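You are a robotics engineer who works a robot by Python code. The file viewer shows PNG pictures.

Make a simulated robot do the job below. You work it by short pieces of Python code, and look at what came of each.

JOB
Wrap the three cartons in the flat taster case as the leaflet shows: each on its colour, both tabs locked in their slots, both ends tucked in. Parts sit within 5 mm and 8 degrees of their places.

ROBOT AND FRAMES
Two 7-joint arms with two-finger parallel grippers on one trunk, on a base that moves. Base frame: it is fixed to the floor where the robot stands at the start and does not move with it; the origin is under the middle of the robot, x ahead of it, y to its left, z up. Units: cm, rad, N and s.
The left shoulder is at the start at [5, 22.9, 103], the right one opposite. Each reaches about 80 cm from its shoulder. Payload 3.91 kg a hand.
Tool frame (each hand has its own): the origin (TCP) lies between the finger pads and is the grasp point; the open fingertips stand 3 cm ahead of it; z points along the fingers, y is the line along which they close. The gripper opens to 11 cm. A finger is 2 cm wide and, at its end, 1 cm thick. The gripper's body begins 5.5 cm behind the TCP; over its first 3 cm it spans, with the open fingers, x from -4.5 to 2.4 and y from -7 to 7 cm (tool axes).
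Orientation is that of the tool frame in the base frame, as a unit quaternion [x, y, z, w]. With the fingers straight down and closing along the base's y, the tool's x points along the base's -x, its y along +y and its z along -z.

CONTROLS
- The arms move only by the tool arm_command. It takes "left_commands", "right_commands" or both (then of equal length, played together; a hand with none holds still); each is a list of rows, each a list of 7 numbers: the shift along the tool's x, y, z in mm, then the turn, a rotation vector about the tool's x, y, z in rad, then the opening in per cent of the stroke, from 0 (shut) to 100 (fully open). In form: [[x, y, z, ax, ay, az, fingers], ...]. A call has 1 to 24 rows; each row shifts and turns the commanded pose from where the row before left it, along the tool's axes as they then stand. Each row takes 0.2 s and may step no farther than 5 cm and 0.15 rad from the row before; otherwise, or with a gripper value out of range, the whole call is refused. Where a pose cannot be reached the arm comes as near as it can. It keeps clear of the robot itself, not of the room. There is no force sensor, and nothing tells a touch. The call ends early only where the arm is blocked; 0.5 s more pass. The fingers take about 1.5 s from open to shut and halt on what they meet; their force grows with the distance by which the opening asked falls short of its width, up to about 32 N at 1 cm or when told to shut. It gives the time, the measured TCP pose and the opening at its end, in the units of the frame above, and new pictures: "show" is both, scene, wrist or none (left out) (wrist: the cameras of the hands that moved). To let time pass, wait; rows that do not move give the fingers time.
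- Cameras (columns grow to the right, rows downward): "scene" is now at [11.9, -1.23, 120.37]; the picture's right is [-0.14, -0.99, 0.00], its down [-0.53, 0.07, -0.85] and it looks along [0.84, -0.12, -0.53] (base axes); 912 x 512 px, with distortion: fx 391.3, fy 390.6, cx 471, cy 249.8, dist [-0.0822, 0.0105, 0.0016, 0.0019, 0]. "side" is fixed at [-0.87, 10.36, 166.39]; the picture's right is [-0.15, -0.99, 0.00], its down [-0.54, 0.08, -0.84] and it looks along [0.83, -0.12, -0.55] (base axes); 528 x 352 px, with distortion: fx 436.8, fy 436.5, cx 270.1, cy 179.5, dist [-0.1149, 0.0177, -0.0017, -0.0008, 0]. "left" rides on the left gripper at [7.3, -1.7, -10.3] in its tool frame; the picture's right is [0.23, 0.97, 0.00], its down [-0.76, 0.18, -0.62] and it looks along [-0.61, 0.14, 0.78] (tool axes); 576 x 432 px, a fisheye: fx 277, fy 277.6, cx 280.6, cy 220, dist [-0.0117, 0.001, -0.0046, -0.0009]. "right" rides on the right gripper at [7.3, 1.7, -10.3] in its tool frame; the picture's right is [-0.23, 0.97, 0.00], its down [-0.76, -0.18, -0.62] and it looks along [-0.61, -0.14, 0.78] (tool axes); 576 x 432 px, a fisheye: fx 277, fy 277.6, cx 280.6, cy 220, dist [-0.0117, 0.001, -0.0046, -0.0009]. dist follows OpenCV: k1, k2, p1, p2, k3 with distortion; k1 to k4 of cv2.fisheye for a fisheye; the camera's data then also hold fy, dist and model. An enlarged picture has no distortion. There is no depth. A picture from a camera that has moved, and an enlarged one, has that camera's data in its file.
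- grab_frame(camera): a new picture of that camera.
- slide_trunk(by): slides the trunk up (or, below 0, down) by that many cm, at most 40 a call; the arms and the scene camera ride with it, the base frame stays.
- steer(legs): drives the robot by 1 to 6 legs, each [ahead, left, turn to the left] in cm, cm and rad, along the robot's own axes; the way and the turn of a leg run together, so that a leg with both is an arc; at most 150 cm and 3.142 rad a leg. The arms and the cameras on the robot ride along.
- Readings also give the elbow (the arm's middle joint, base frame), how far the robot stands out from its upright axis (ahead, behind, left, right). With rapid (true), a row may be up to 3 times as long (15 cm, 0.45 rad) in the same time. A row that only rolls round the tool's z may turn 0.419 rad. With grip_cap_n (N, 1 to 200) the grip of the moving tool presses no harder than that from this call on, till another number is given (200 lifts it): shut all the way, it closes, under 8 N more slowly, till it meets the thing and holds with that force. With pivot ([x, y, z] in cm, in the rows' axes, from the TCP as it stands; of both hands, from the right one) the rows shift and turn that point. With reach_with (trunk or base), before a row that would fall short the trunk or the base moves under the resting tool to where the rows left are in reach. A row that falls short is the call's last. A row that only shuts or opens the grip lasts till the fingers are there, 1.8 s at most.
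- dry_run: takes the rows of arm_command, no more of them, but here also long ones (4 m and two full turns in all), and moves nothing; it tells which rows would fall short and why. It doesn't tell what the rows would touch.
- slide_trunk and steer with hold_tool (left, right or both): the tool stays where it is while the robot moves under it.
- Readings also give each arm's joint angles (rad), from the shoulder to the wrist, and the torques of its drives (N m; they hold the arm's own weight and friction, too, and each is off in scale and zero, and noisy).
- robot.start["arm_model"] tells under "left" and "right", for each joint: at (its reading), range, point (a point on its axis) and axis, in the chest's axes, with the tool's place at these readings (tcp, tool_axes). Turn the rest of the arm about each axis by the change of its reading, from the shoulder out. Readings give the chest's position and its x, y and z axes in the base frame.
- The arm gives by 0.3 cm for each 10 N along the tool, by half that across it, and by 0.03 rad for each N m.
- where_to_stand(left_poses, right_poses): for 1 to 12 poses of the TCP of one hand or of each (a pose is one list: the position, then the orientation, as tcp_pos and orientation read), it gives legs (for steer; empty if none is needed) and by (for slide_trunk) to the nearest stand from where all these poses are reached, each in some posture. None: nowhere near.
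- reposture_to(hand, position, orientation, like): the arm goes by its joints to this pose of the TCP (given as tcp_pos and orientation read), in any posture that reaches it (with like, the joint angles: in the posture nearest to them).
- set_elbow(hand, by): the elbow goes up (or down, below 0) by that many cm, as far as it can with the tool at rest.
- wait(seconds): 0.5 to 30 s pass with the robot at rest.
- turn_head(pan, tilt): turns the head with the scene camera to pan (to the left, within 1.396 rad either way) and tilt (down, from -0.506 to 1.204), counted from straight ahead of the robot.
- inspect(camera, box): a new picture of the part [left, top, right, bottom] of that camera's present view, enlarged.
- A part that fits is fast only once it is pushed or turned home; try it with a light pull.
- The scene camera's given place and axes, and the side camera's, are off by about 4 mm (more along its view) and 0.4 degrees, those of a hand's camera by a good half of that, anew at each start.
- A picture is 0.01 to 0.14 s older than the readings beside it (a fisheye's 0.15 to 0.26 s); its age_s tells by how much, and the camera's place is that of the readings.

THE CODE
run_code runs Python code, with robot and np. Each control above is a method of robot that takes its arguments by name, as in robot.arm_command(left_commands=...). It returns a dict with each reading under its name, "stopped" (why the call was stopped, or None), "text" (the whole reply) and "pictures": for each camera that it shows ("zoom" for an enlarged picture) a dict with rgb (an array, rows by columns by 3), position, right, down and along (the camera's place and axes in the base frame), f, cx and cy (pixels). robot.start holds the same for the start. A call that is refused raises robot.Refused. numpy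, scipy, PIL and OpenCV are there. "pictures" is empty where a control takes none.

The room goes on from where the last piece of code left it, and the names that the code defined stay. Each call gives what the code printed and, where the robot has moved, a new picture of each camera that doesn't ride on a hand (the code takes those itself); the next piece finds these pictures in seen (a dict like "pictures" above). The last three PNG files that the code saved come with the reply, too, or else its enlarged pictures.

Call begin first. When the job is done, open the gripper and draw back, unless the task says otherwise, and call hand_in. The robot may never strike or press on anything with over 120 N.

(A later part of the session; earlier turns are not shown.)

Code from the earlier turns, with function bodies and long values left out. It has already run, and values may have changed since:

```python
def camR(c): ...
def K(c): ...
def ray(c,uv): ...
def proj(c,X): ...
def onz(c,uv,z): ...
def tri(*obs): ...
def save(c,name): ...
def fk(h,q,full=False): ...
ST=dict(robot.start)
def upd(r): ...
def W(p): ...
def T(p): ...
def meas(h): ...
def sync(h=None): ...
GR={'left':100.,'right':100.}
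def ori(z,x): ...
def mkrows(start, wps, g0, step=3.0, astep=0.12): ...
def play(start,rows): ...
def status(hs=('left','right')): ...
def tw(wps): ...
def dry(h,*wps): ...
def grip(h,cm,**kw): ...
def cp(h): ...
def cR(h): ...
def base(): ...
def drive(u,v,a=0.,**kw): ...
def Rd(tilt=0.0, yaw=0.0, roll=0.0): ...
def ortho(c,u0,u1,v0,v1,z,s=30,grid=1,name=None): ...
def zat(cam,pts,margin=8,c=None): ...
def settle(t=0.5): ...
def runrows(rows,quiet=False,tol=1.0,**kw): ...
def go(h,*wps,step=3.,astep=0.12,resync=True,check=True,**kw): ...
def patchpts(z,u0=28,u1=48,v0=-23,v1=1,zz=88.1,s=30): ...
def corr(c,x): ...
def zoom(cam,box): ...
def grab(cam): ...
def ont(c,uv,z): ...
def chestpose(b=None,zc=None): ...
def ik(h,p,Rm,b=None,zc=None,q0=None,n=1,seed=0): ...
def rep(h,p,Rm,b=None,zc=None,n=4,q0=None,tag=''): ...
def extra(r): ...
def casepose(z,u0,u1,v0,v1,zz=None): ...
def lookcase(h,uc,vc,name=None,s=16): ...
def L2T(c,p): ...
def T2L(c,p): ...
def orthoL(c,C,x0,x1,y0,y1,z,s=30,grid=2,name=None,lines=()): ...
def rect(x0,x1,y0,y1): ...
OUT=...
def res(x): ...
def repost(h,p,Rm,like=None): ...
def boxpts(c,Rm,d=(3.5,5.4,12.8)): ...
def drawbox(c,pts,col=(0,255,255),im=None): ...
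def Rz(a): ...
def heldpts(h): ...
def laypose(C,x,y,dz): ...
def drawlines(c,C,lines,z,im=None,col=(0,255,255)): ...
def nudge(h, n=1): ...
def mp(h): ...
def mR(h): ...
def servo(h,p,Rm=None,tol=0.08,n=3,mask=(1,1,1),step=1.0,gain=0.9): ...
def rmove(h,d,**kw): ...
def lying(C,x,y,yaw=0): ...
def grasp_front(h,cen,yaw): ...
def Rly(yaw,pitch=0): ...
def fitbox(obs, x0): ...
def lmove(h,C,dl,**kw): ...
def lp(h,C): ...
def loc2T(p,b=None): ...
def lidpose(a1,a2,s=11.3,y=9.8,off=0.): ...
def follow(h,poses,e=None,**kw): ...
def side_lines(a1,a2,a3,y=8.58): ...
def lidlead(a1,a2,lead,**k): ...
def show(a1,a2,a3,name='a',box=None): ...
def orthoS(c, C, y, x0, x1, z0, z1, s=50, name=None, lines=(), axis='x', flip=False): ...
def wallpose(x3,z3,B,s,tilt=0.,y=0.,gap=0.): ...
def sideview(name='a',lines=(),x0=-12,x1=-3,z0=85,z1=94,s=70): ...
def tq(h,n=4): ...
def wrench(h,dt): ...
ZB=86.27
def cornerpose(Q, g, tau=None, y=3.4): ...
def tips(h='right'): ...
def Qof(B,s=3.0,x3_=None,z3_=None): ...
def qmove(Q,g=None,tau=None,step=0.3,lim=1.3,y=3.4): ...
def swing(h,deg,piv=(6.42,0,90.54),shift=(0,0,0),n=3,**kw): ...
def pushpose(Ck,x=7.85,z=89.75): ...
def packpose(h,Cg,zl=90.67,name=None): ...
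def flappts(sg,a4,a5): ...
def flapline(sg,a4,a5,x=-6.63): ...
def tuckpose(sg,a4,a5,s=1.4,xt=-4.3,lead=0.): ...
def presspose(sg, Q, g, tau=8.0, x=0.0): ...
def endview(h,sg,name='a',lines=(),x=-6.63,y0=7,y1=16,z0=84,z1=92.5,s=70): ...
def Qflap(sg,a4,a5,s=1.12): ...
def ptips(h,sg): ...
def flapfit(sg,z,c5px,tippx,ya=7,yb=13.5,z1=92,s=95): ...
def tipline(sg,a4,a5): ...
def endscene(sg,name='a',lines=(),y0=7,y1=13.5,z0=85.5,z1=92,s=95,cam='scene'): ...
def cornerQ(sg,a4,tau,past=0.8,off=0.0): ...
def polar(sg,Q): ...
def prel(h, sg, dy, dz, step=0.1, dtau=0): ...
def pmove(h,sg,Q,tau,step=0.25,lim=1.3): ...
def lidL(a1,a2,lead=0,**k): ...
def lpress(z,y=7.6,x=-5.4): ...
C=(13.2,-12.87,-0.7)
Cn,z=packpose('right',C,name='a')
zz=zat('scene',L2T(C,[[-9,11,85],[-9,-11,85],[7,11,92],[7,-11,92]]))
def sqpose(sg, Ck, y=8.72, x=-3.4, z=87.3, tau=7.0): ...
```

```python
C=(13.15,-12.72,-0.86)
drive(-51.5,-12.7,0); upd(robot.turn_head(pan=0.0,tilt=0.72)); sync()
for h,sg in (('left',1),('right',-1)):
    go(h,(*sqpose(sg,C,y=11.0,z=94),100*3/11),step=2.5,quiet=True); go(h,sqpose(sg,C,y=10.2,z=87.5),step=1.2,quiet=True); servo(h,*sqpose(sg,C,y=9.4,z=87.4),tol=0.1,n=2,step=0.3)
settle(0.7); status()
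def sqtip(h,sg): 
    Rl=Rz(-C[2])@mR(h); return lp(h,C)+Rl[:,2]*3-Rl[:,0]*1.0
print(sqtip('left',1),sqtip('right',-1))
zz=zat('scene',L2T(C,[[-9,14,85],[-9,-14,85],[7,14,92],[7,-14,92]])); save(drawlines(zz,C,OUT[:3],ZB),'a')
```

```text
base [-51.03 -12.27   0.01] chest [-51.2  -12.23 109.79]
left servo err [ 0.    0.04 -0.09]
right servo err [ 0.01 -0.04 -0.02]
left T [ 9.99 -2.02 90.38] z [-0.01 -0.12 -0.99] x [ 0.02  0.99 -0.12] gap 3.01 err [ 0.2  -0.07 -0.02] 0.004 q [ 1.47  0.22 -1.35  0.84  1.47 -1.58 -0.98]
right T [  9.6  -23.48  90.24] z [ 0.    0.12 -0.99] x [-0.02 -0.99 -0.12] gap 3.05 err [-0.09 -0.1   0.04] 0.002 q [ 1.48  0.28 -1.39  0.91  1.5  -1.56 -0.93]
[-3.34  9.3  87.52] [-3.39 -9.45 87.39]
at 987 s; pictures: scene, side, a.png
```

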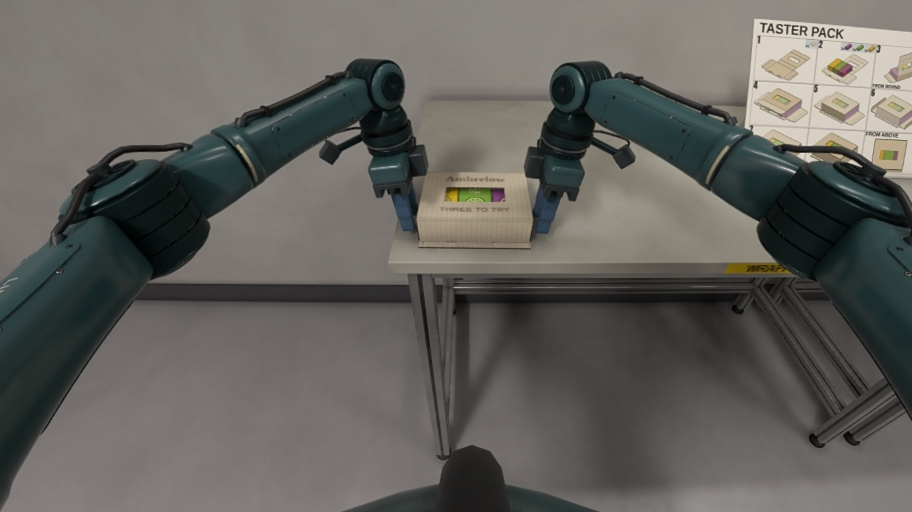

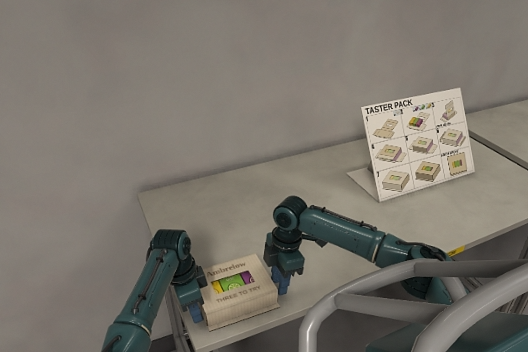

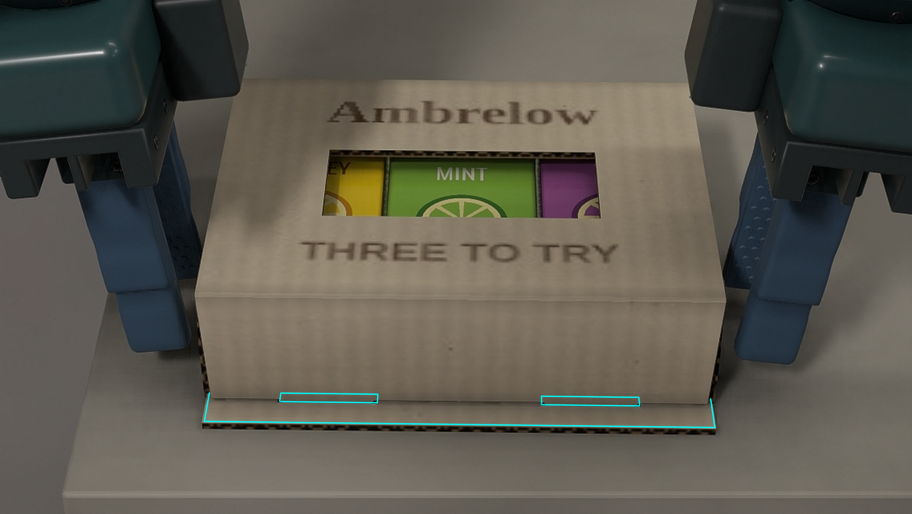

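```python
def both(dl,dr,n=2):
    rows={}
    for h,d in (('left',dl),('right',dr)):
        v=cR(h).T@(Rz(C[2])@np.array(d,float))*10/n
        rows[h]=[[*map(float,v),0,0,0,GR[h]] for _ in range(n)]
    runrows(rows,quiet=True,tol=1.5)
both([0,-0.3,0],[0,0.45,0],n=3); settle()
T0={h:np.mean([ (settle(),ST[h+'_joint torques'])[1] for _ in range(2)],0) for h in ('left','right')}
for i in range(7):
    both([0,-0.12,0],[0,0.12,0]); settle()
    Fl=wrench('left',np.array(ST['left_joint torques'])-T0['left']); Fr=wrench('right',np.array(ST['right_joint torques'])-T0['right'])
    print(sqtip('left',1),sqtip('right',-1),Fl,Fr,(cp('left')-mp('left'))[1].round(2),(cp('right')-mp('right'))[1].round(2))
    if (-Fl[1]+Fr[1])/2>5.5: break
zz=zat('scene',L2T(C,[[-9,14,85],[-9,-14,85],[7,14,92],[7,-14,92]])); save(zz,'a')
```

```text
[-3.42  8.95 87.55] [-3.36 -8.92 87.25] [-0.04 -0.27  0.02] [ 0.08  0.23 -0.12] -0.0 0.15
[-3.42  8.94 87.55] [-3.41 -8.75 87.35] [ 0.07 -0.36 -0.08] [0.35 2.64 0.28] -0.11 0.09
[-3.39  8.81 87.41] [-3.35 -8.65 87.33] [ 0.2  -3.3   0.31] [ 0.49  4.18 -0.46] -0.1 0.1
[-3.45  8.78 87.58] [-3.32 -8.64 87.31] [ 0.06 -4.96  0.07] [0.93 5.67 0.15] -0.17 0.21
[-3.34  8.86 87.37] [-3.37 -8.65 87.29] [ 0.1  -7.72 -0.11] [ 0.78  7.27 -0.63] -0.35 0.32
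at 996 s; pictures: scene, side, a.png
```

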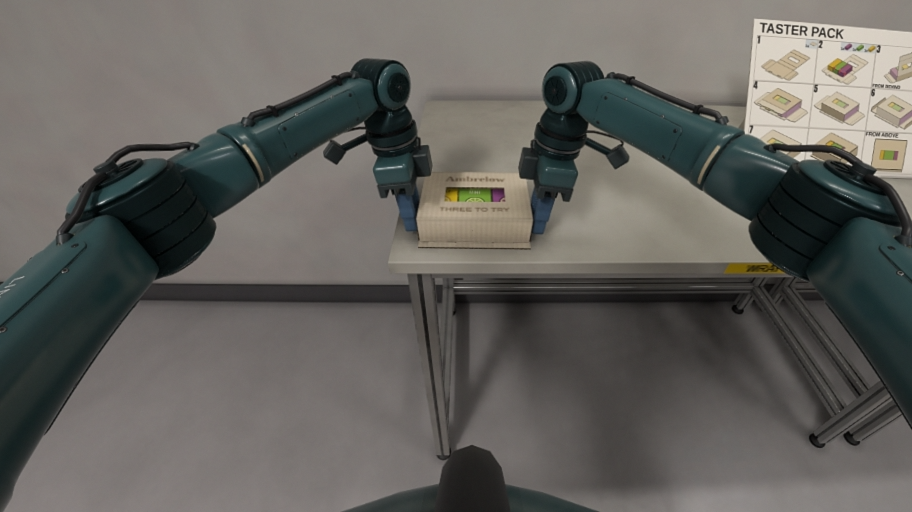

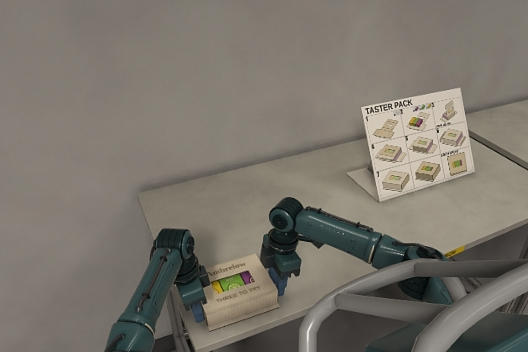

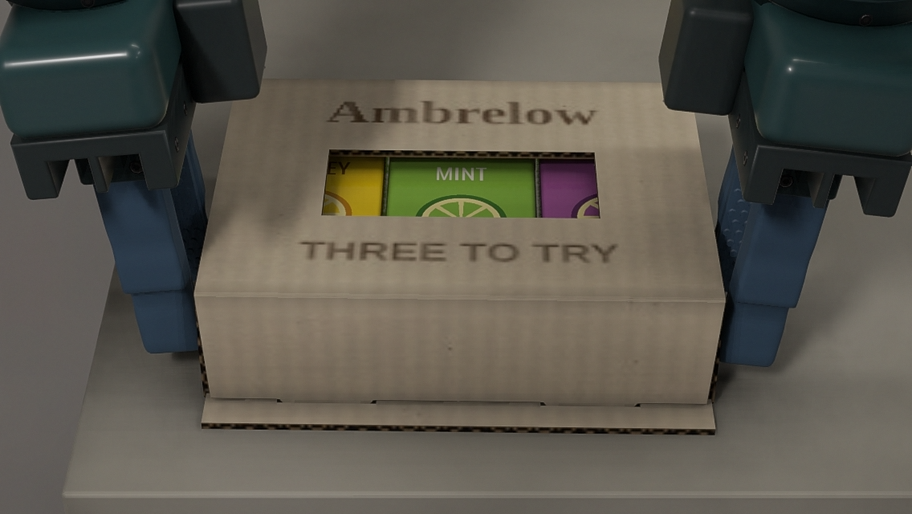

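```python
def carry(d,left=0.):
    global C
    m0=(mp('left')+mp('right'))/2; b0=base()
    r=upd(robot.steer(legs=[[float(d),float(left),0]])); print('stopped',r.get('stopped'),extra(r)); settle(0.7)
    m1=(mp('left')+mp('right'))/2; b1=base(); C=(C[0]+m1[0]-m0[0],C[1]+m1[1]-m0[1],C[2]+np.degrees(b1[2]-b0[2]))
    Fl=wrench('left',np.array(ST['left_joint torques'])-T0['left']); Fr=wrench('right',np.array(ST['right_joint torques'])-T0['right'])
    print('base',b1,'C',np.array(C),sqtip('left',1),sqtip('right',-1),Fl,Fr)
    zz=zat('scene',L2T(C,[[-9,14,85],[-9,-14,85],[7,14,92],[7,-14,92]])); save(drawlines(zz,C,OUT[:1],ZB),'a')
carry(2.5)
```

```text
stopped None []
base [-48.44 -12.49   0.  ] C [ 15.81 -12.8   -1.03] [-3.36  8.84 87.39] [-3.35 -8.65 87.21] [ 0.19 -7.29 -0.31] [ 0.8   7.22 -0.61]
at 998 s; pictures: scene, side, a.png
```

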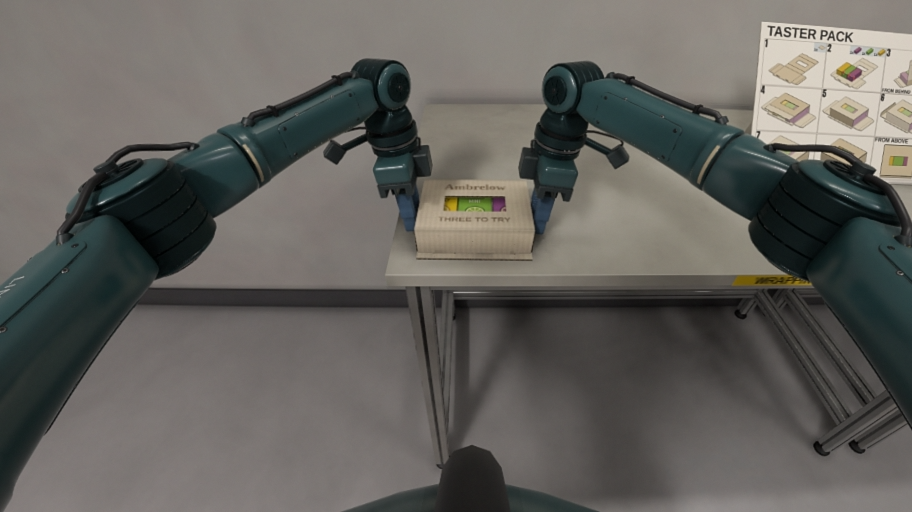

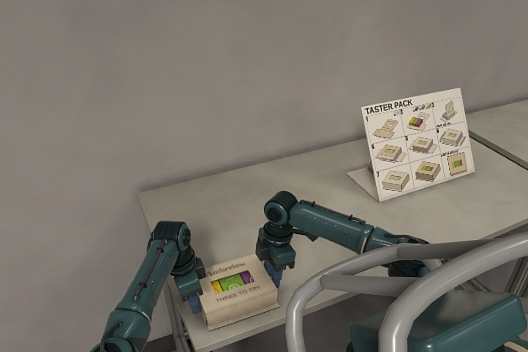

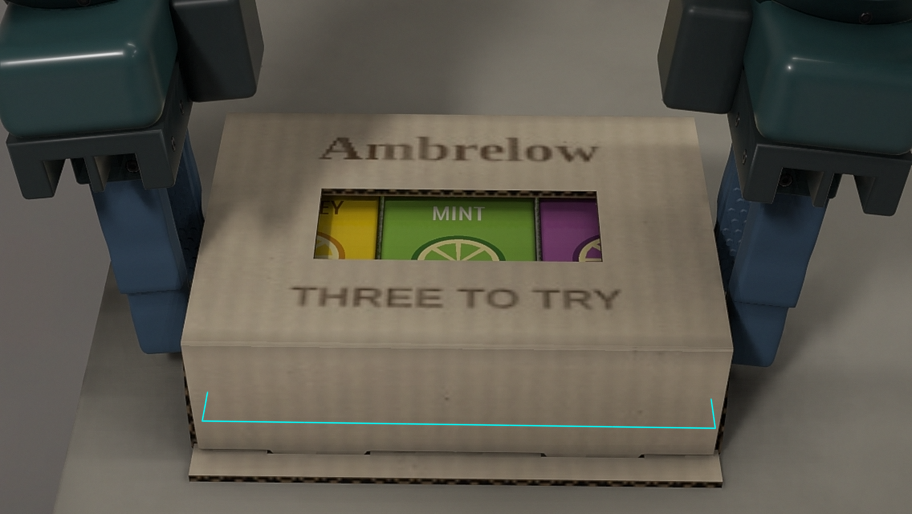

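```python
C=(13.15,-12.72,-0.86)
both([0,0.7,0],[0,-0.7,0],n=4); settle()
r=upd(robot.steer(legs=[[-3.0,0,0]])); settle(0.7); sync(); print(base())
for h,sg in (('left',1),('right',-1)): servo(h,*sqpose(sg,C,y=9.15,z=86.9),tol=0.08,n=3,step=0.3)
settle(); print(sqtip('left',1),sqtip('right',-1))
T0={h:np.mean([ (settle(),ST[h+'_joint torques'])[1] for _ in range(2)],0) for h in ('left','right')}
for i in range(11):
    both([0,-0.12,0],[0,0.12,0]); settle()
    Fl=wrench('left',np.array(ST['left_joint torques'])-T0['left']); Fr=wrench('right',np.array(ST['right_joint torques'])-T0['right'])
    print(sqtip('left',1),sqtip('right',-1),Fl,Fr,(cp('left')-mp('left'))[1].round(2),(cp('right')-mp('right'))[1].round(2))
    if (-Fl[1]+Fr[1])/2>13: break
zz=zat('scene',L2T(C,[[-9,14,85],[-9,-14,85],[7,14,92],[7,-14,92]])); save(drawlines(zz,C,OUT[:1],ZB),'a')
```

```text
left T [12.48 -2.3  90.36] z [-0.01 -0.12 -0.99] x [ 0.01  0.99 -0.12] gap 3.01 err [ 2.7  -0.15 -0.04] 0.005 q [ 1.46  0.22 -1.35  0.85  1.46 -1.58 -0.97]
right T [ 12.19 -22.98  90.07] z [ 0.    0.12 -0.99] x [-0.02 -0.99 -0.12] gap 3.05 err [ 2.5   0.04 -0.13] 0.003 q [ 1.47  0.27 -1.39  0.91  1.5  -1.56 -0.93]
Traceback (most recent call last):
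  File "code186", line 2, in <module>
    both([0,0.7,0],[0,-0.7,0],n=4); settle()
    ~~~~^^^^^^^^^^^^^^^^^^^^^^^^^^
  File "code184", line 6, in both
    runrows(rows,quiet=True,tol=1.5)
    ~~~~~~~^^^^^^^^^^^^^^^^^^^^^^^^^
  File "code18", line 22, in runrows
    raise RuntimeError('stopped or short')
RuntimeError: stopped or short
at 1000 s; pictures: scene, side
```

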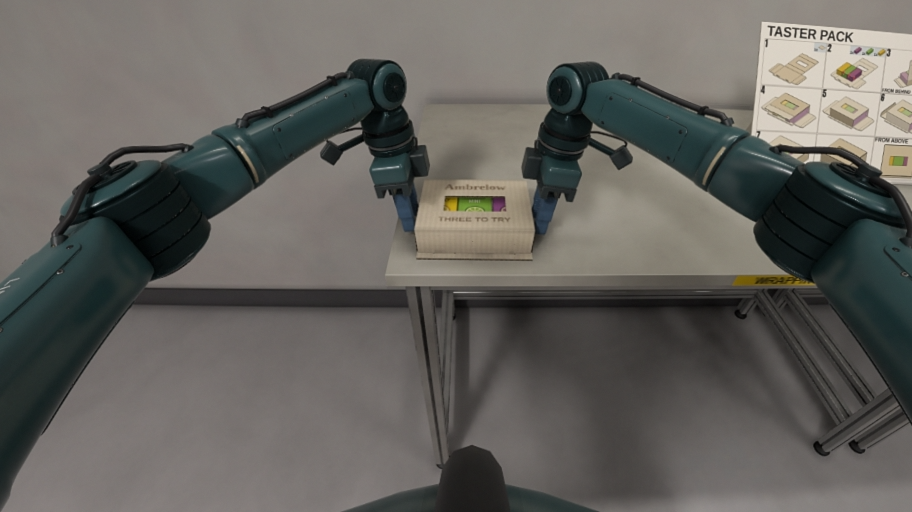

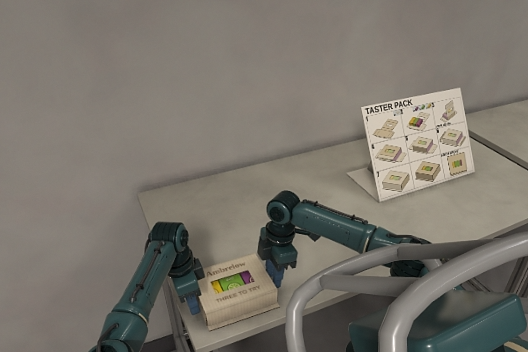

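```python
print(sqtip('left',1),sqtip('right',-1))
both([0,0.3,0],[0,-0.3,0],n=2); settle()
r=upd(robot.steer(legs=[[-3.0,0,0]])); settle(0.7); sync(); print(base(),sqtip('left',1),sqtip('right',-1))
for h,sg in (('left',1),('right',-1)): servo(h,*sqpose(sg,C,y=9.15,z=86.9),tol=0.08,n=3,step=0.3)
settle(); print(sqtip('left',1),sqtip('right',-1))
T0={h:np.mean([ (settle(),ST[h+'_joint torques'])[1] for _ in range(2)],0) for h in ('left','right')}
for i in range(11):
    both([0,-0.12,0],[0,0.12,0]); settle()
    Fl=wrench('left',np.array(ST['left_joint torques'])-T0['left']); Fr=wrench('right',np.array(ST['right_joint torques'])-T0['right'])
    print(sqtip('left',1),sqtip('right',-1),Fl,Fr,(cp('left')-mp('left'))[1].round(2),(cp('right')-mp('right'))[1].round(2))
    if (-Fl[1]+Fr[1])/2>13: break
zz=zat('scene',L2T(C,[[-9,14,85],[-9,-14,85],[7,14,92],[7,-14,92]])); save(drawlines(zz,C,OUT[:1],ZB),'a')
```

```text
[-0.83  9.06 87.5 ] [-0.8  -8.91 87.22]
[-51.56 -12.16   0.01] [-3.87  9.35 87.44] [-3.86 -9.33 87.34]
left servo err [ 0.01  0.07 -0.01]
right servo err [-0.1   0.17  0.02]
[-3.39  9.24 86.91] [-3.52 -8.98 86.92]
[-3.4   9.12 86.84] [-3.51 -8.99 86.92] [ 0.02 -0.18  0.09] [ 0.31 -0.23  0.52] -0.09 -0.04
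[-3.34  9.   87.04] [-3.37 -8.89 86.9 ] [-0.05 -0.2  -0.03] [ 0.2  -0.47  0.55] -0.08 -0.01
[-3.39  9.   86.76] [-3.42 -8.82 86.92] [-0.   -2.77  0.58] [ 0.06 -0.35  0.18] -0.2 0.04
[-3.39  8.8  86.95] [-3.42 -8.79 86.92] [ 0.01 -3.22  0.2 ] [0.81 1.92 0.25] -0.11 0.12
[-3.43  8.79 86.94] [-3.45 -8.64 86.93] [ 0.2  -6.29  0.17] [ 0.64  2.83 -0.26] -0.21 0.08
[-3.38  8.78 86.92] [-3.41 -8.64 86.91] [ 0.3  -7.8   0.11] [ 0.9   4.25 -0.24] -0.32 0.19
[-3.34  8.8  86.89] [-3.36 -8.76 86.76] [-0.27 -9.46 -0.15] [ 1.09  7.46 -0.11] -0.45 0.42
[-3.24  8.81 86.88] [-3.33 -8.75 86.75] [  0.13 -11.34   0.49] [ 2.41  9.39 -0.37] -0.57 0.53
[-3.15  8.77 86.81] [-3.33 -8.7  86.75] [ -0.29 -12.94   0.59] [ 1.41  9.14 -0.16] -0.63 0.59
[-3.16  8.76 86.81] [-3.3  -8.7  86.74] [  0.01 -14.93   0.41] [ 1.44 11.44  0.01] -0.74 0.69
at 1021 s; pictures: scene, side, a.png
```

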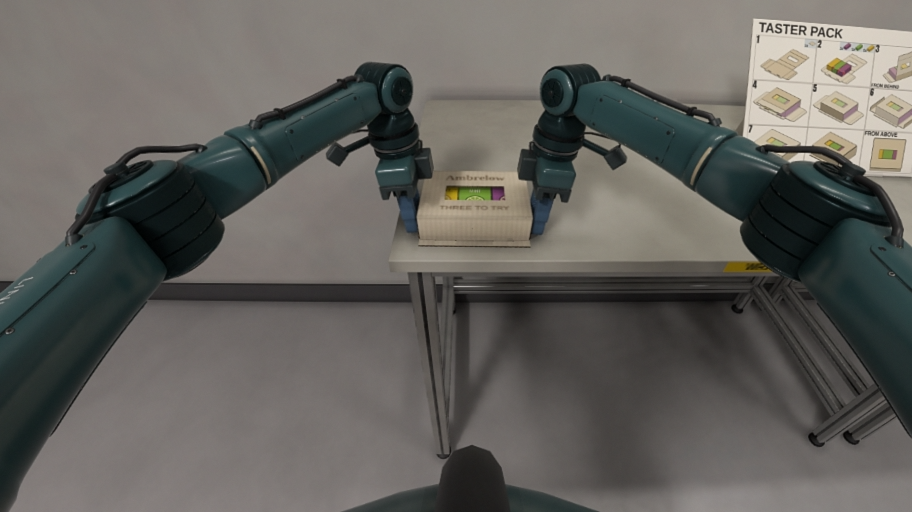

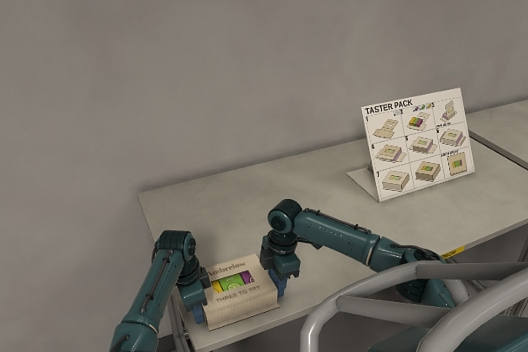

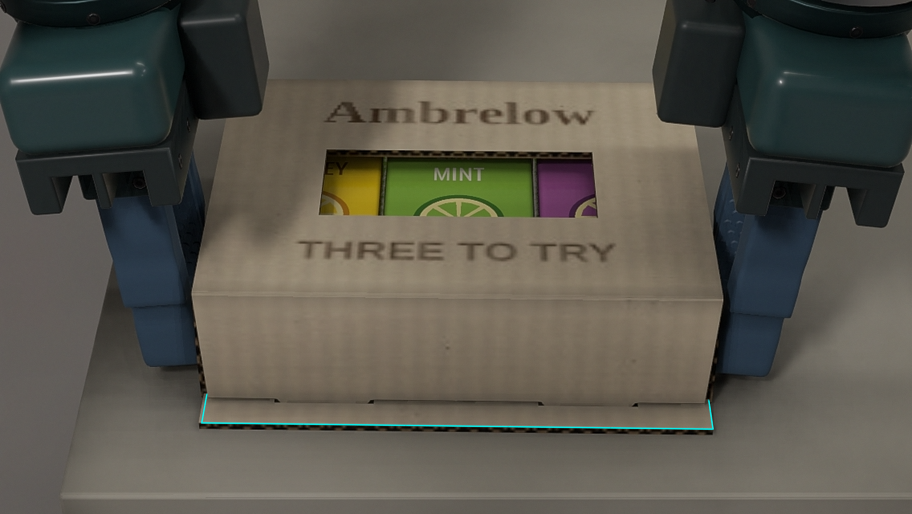

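```python
carry(2.0); sync()
```

```text
stopped None []
base [-49.29 -11.87   0.  ] C [ 15.27 -12.75  -1.03] [-3.21  8.75 86.89] [-3.26 -8.72 86.79] [  0.19 -14.37   0.67] [ 3.09 13.02 -0.6 ]
at 1022 s; pictures: scene, side, a.png
```

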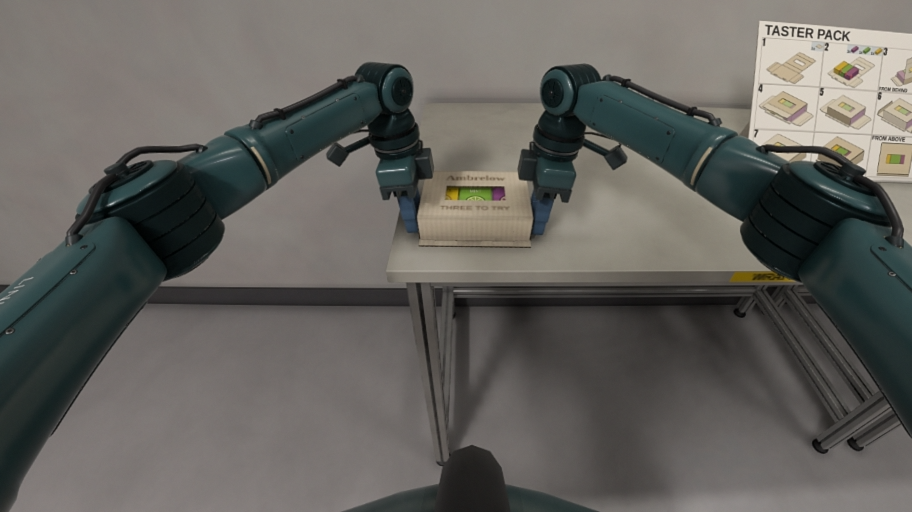

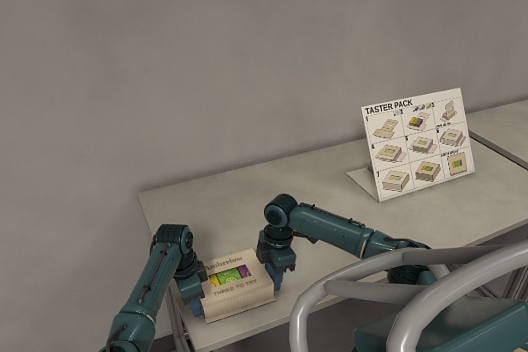

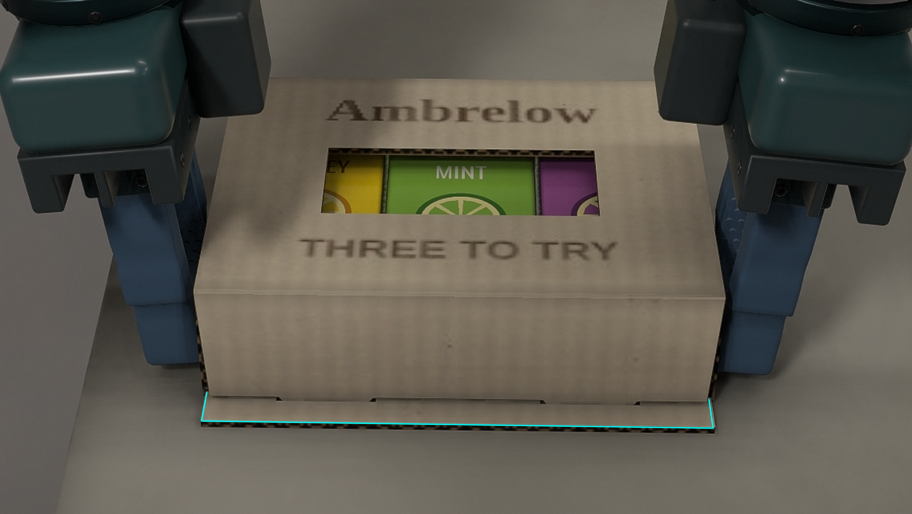

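```python
carry(5.5); sync(); carry(5.5); sync()
```

```text
stopped None []
base [-43.93 -11.78   0.  ] C [ 20.75 -12.79  -1.03] [-3.24  8.77 86.72] [-3.22 -8.73 86.86] [ -1.5  -13.78   0.75] [ 0.88 12.35 -0.26]
stopped None []
base [-38.34 -12.32   0.  ] C [ 26.14 -12.63  -1.09] [-3.29  8.77 86.87] [-3.18 -8.73 86.87] [ -0.37 -14.67  -1.01] [ 1.75 12.57 -1.41]
at 1026 s; pictures: scene, side, a.png
```

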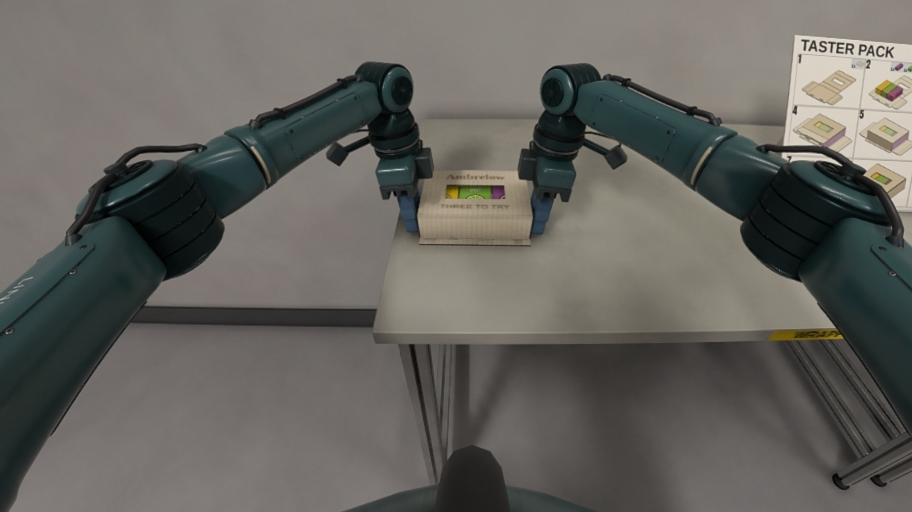

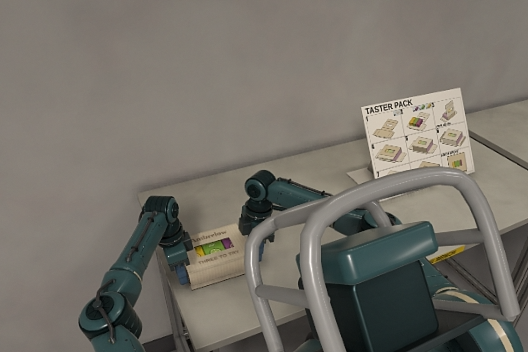

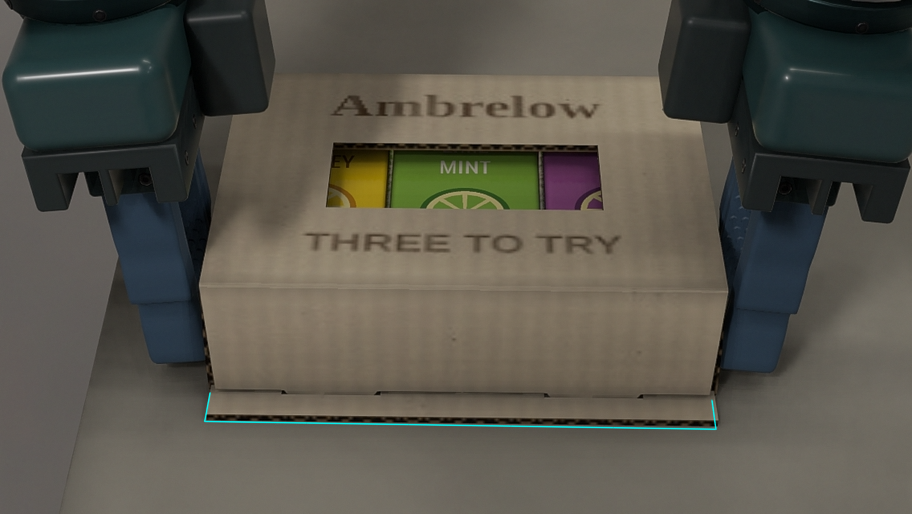

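```python
carry(5.3,0.3); sync(); carry(5.2,0.3); sync()
```

```text
stopped None []
base [-33.16 -11.95   0.  ] C [ 31.49 -12.45  -1.09] [-3.28  8.79 86.93] [-3.19 -8.75 86.8 ] [ -0.52 -14.86  -0.32] [ 2.87 13.   -1.48]
stopped None []
base [-27.72 -12.12   0.  ] C [ 36.68 -12.15  -1.09] [-3.24  8.76 86.82] [-3.23 -8.73 86.9 ] [ -0.44 -14.4    0.11] [ 4.59 13.22 -1.78]
at 1031 s; pictures: scene, side, a.png
```

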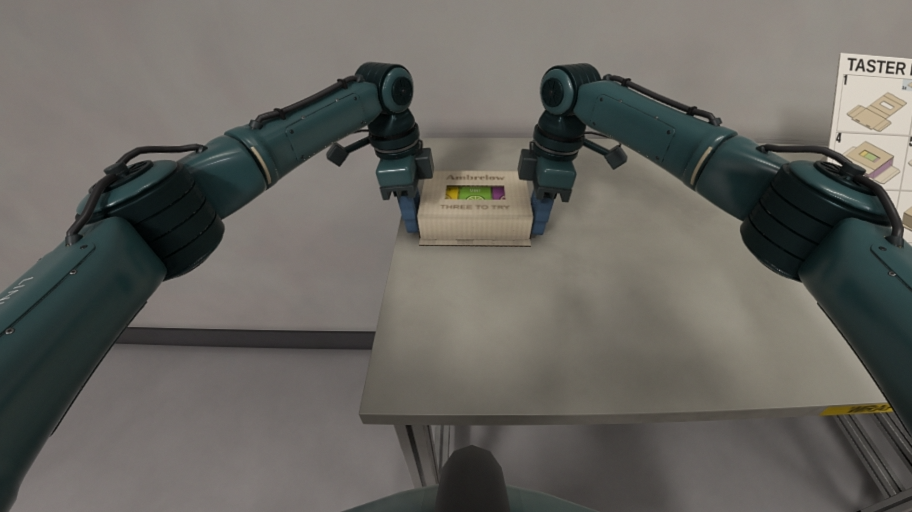

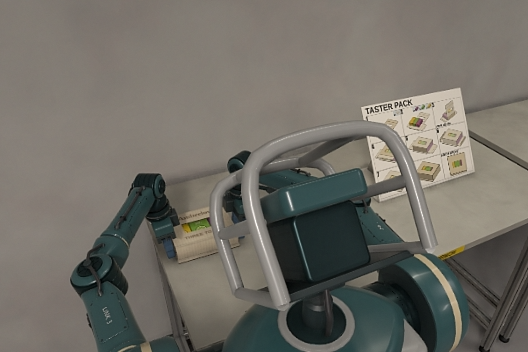

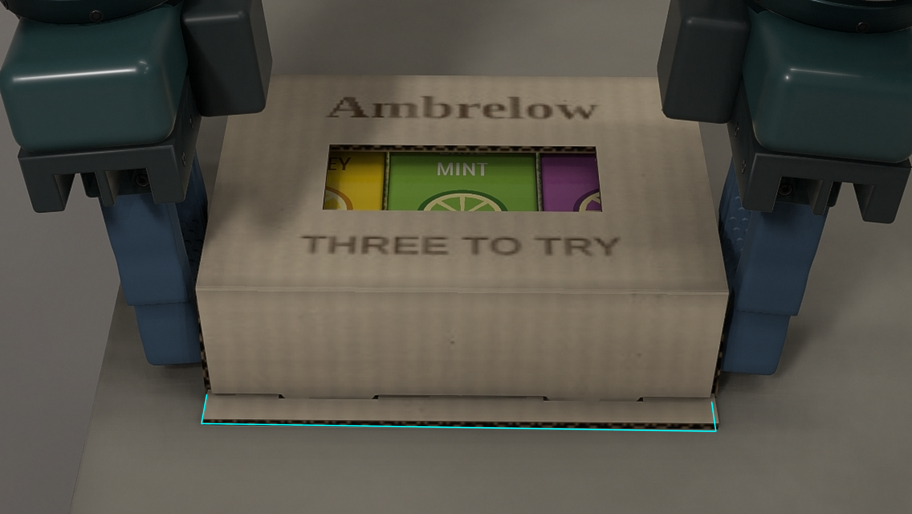

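```python
both([0,1.2,0],[0,-1.2,0],n=10); settle(); sync()
both([0,1.5,0.3],[0,-1.5,0.3],n=3); both([-2,2,10],[-2,-2,10],n=6); settle(); sync(); status()
go('left',(mp('left')+np.array([-6,8,3]),mR('left')),quiet=True)
go('right',(L2T(C,[-4.,-10,102]),Rd(0,60,0),100),(L2T(C,[-3.,-3,103.5]),Rd(8,0,0)),quiet=True); settle(1.0)
Cn,z=packpose('right',C,name='a')
zz=zat('scene',L2T(C,[[-9,11,85],[-9,-11,85],[7,11,92],[7,-11,92]])); save(zz,'b')
```

```text
left T [ 31.74   1.91 100.03] z [-0.   -0.12 -0.99] x [ 0.01  0.99 -0.12] gap 3.04 err [0. 0. 0.] 0.0 q [ 1.59  0.32 -1.25  0.96  1.49 -1.77 -0.95]
right T [ 31.12 -26.19  99.98] z [ 0.    0.12 -0.99] x [-0.02 -0.99 -0.12] gap 3.06 err [0. 0. 0.] 0.0 q [ 1.59  0.38 -1.29  1.03  1.54 -1.76 -0.89]
window 9.56 4.15 pose [ 37.24 -12.01  -0.57]
at 1043 s; pictures: scene, side, a.png, b.png
```

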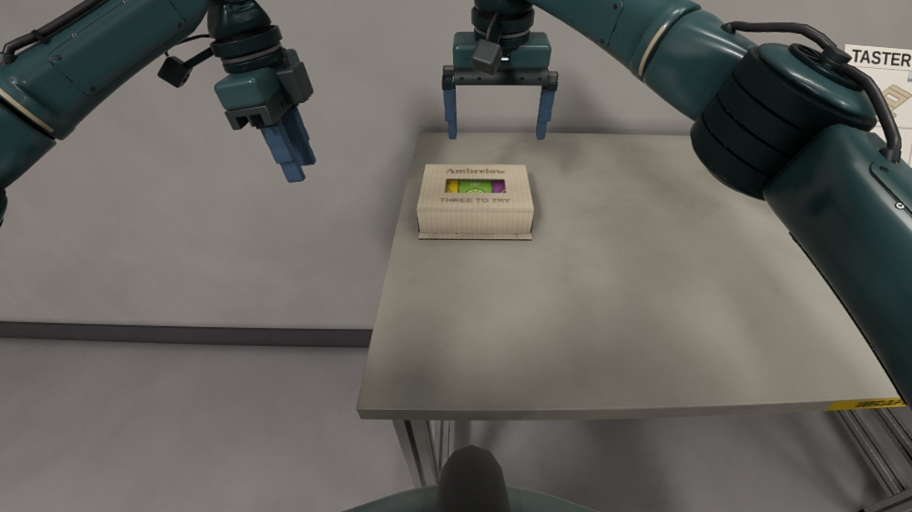

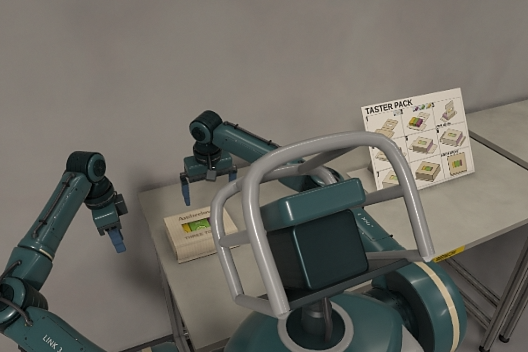

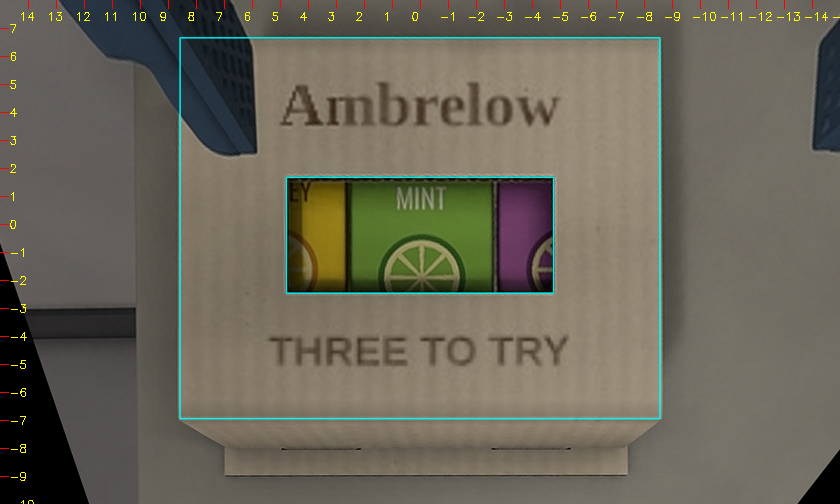

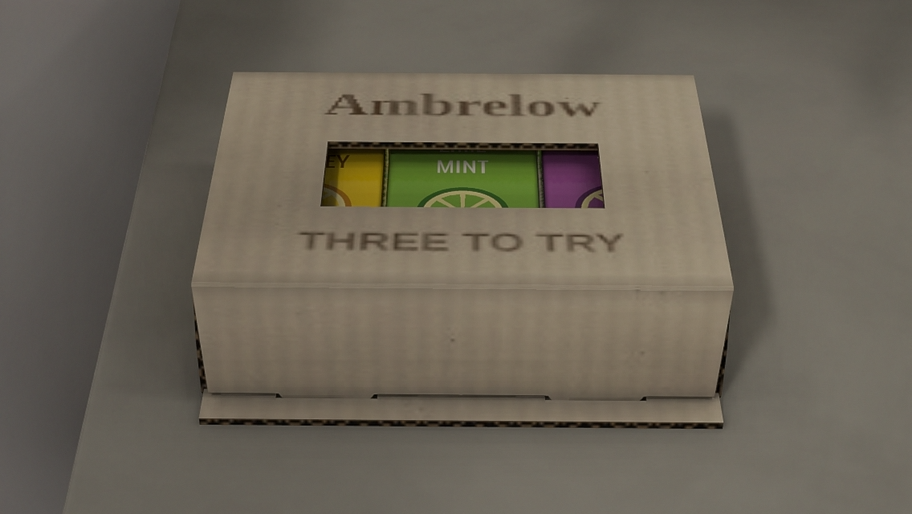

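```python
C=(37.08,-12.02,-0.6)
zr=zat('right',L2T(C,[[-9.5,9.5,86],[-9.5,-9.5,86],[3,9.5,91],[3,-9.5,91]]))
A=orthoL(zr,C,-9.5,-5.5,-9.5,9.5,ZB,s=48,name='a',grid=1,lines=OUT[:3])
orthoL(zr,C,-3.5,2.5,-6,6,89.87,s=76,name='b',grid=1,lines=[[(-3.5,y),(2.5,y)] for y in (-5.545,-2.775,0,2.775,5.545)])
a=np.radians(66); Rl=ori(np.array([0,-np.sin(a),-np.cos(a)]),[0,1,0])
go('left',(np.array([28,10,101.]),Rl,100),(np.array([32,9,91.]),Rl),step=2); settle(1.0)
zz=zat('left',L2T(C,[[-9.5,8.7,84.5],[-9.5,8.7,91.5],[7.5,8.7,84.5],[7.5,8.7,91.5]])); print(T2L(C,T(zz['position'])))
orthoS(zz,C,8.6,-9.5,7.5,85,92,s=55,name='c');
```

```text
left T [31.86  8.99 90.91] z [-0.01 -0.91 -0.41] x [-0.    0.41 -0.91] gap 10.99 err [-0.14 -0.01 -0.09] 0.008 q [ 1.16  0.59 -0.95  0.8   2.21 -1.5  -1.51]
[-7.18 33.29 88.63]
at 1048 s; pictures: scene, side, a.png, b.png, c.png
```

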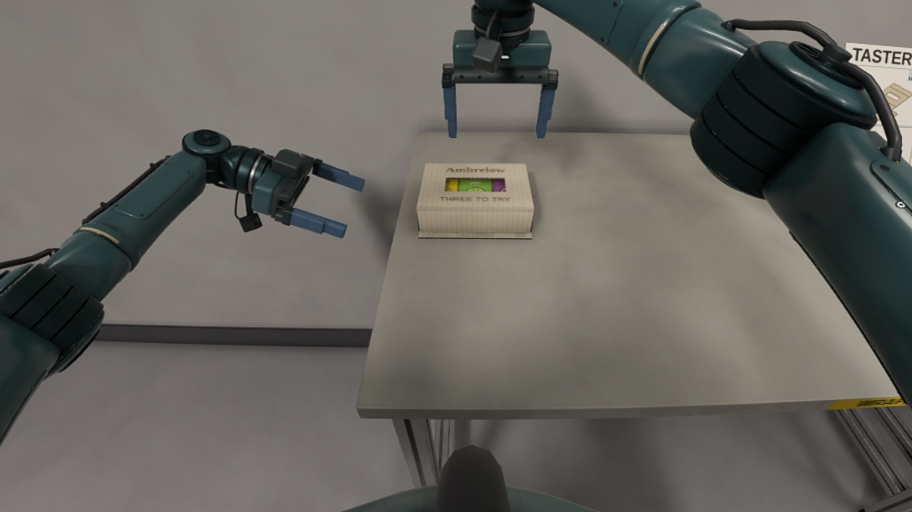

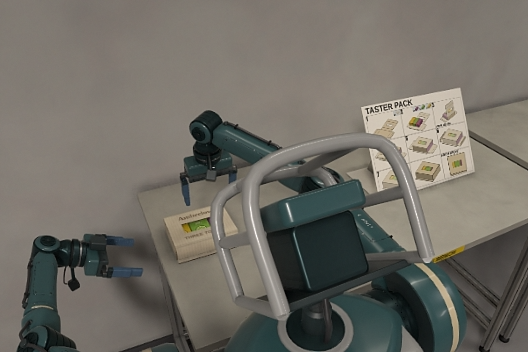

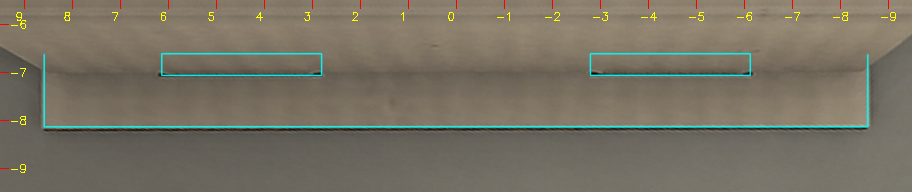

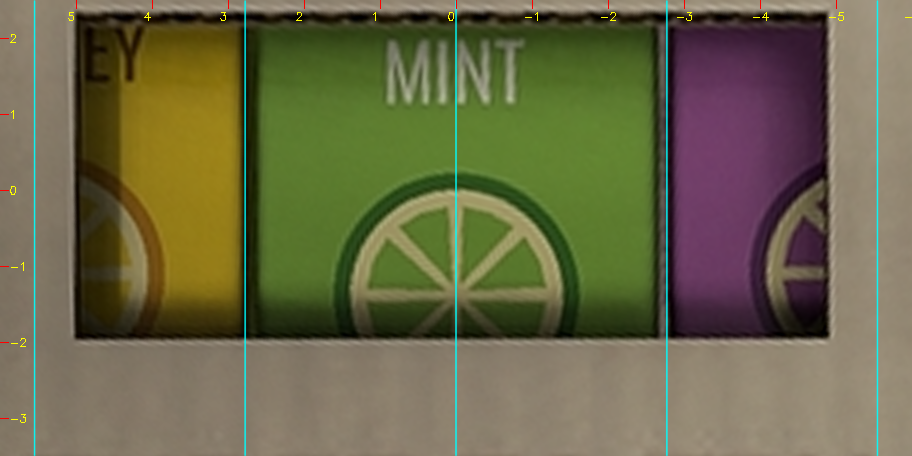

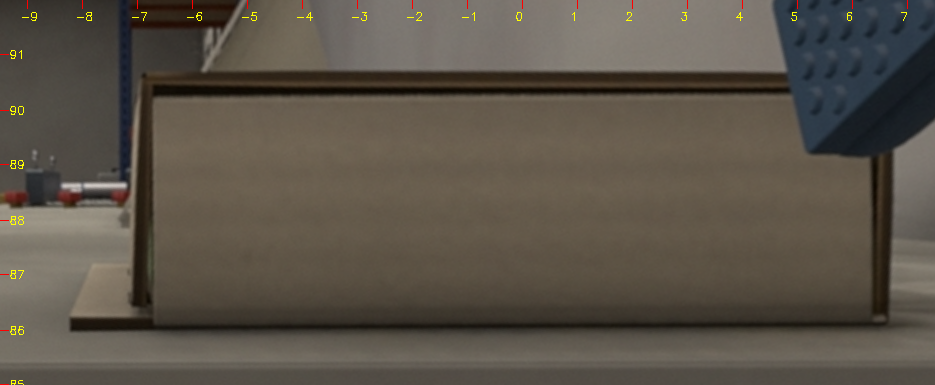

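```python
go('left',(np.array([28,10,101.]),Rl),(np.array([24,6,103.]),Rd(0,-90,0)),(np.array([24,4,103.]),Rd(0,0,0)),(L2T(C,[-13,11.2,99.]),Rd(25,0,0)),step=2.5,quiet=True)
go('right',(L2T(C,[-13,-11.2,99.]),Rd(25,0,0)),step=2.5,quiet=True); settle(20)
for h,sg,n in (('left',1,'a'),('right',-1,'b')):
    z=endview(h,sg,n,[flapline(sg,90,90)[:2]],y0=2,y1=11,z0=84.5,z1=92,s=90); print(T2L(C,T(z['position'])))
zz=zat('scene',L2T(C,[[-9,11,85],[-9,-11,85],[7,11,92],[7,-11,92]])); save(zz,'c')
```

```text
[-23.82   9.41 105.25]
[-23.93  -9.52 105.18]
at 1077 s; pictures: scene, side, a.png, b.png, c.png
```

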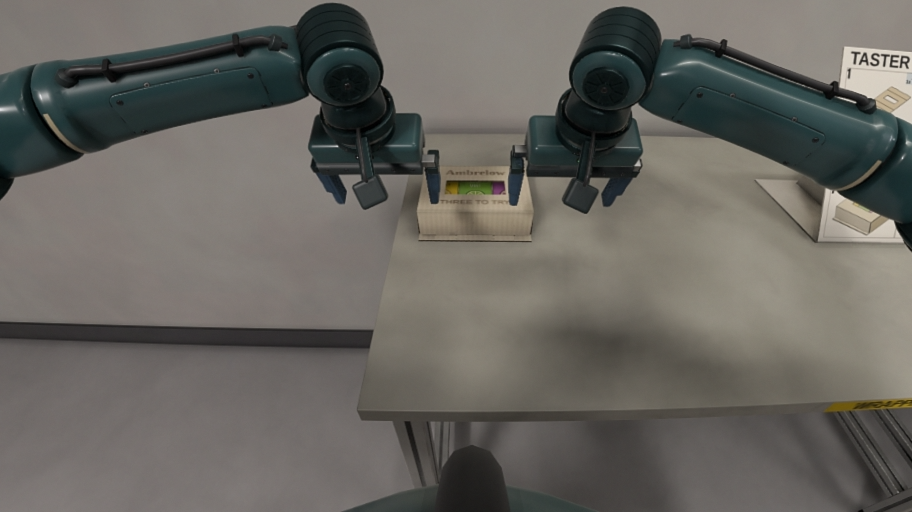

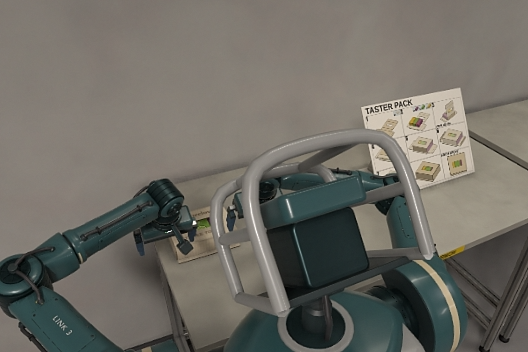

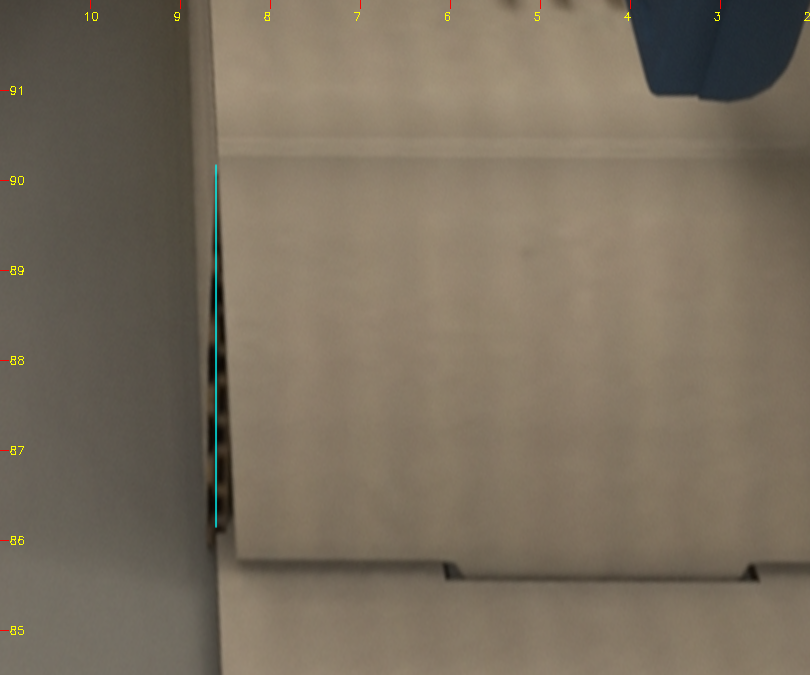

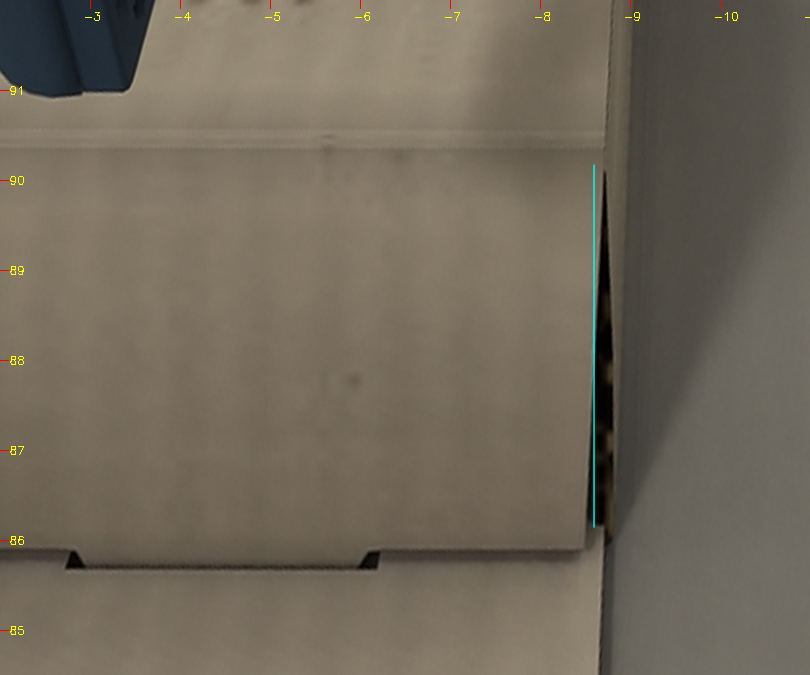

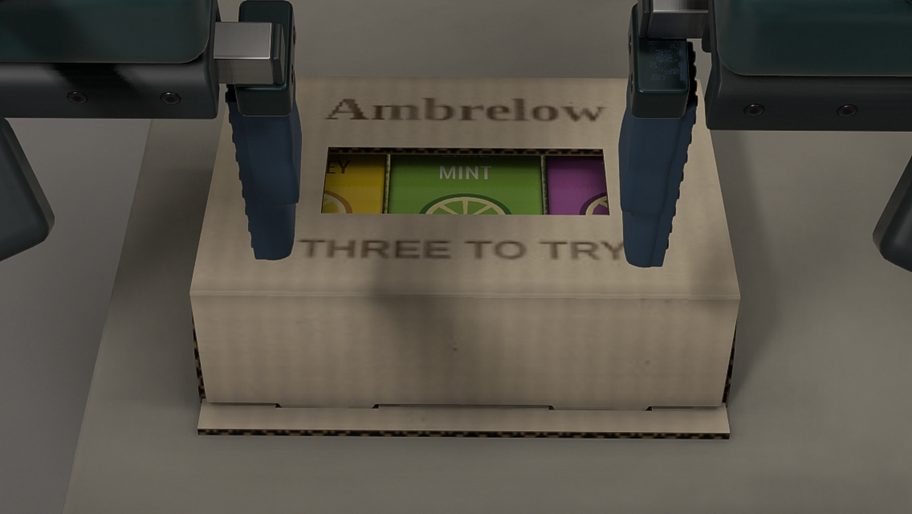

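```python
go('left',(np.array([16.,10,108]),Rd(15,0,0),100),step=2.5,quiet=True)
go('right',(np.array([16.,-34,108]),Rd(15,0,0),100),step=2.5,quiet=True)
drive(-55,-14,0); upd(robot.turn_head(pan=-0.15,tilt=0.55)); settle(10); sync()
go('right',(np.array([-14.,-52,98]),Rd(15,0,0),100),step=2.5,quiet=True); settle(1); status()
zz=zat('scene',L2T(C,[[-9,11,85],[-9,-11,85],[7,11,92],[7,-11,92]])); save(zz,'a')
zz=zat('scene',np.array([[29,-66,86],[29,-98,86],[40,-66,114],[40,-98,114.]])); save(zz,'b')
```

```text
base [-55.15 -13.46   0.01] chest [-54.99 -13.55 109.4 ]
left T [-11.09   7.95 108.3 ] z [ 0.26  0.   -0.97] x [-0.97  0.   -0.26] gap 10.99 err [-0.   -0.01  0.  ] 0.0 q [ 1.95  0.9  -1.47  1.92  1.71 -1.73  1.03]
right T [-13.94 -52.29  97.61] z [ 0.26  0.   -0.96] x [-0.96 -0.   -0.26] gap 10.99 err [ 0.06 -0.29 -0.39] 0.004 q [ 1.51  1.45 -1.28  2.04  1.52 -1.56  0.58]
at 1097 s; pictures: scene, side, a.png, b.png
```

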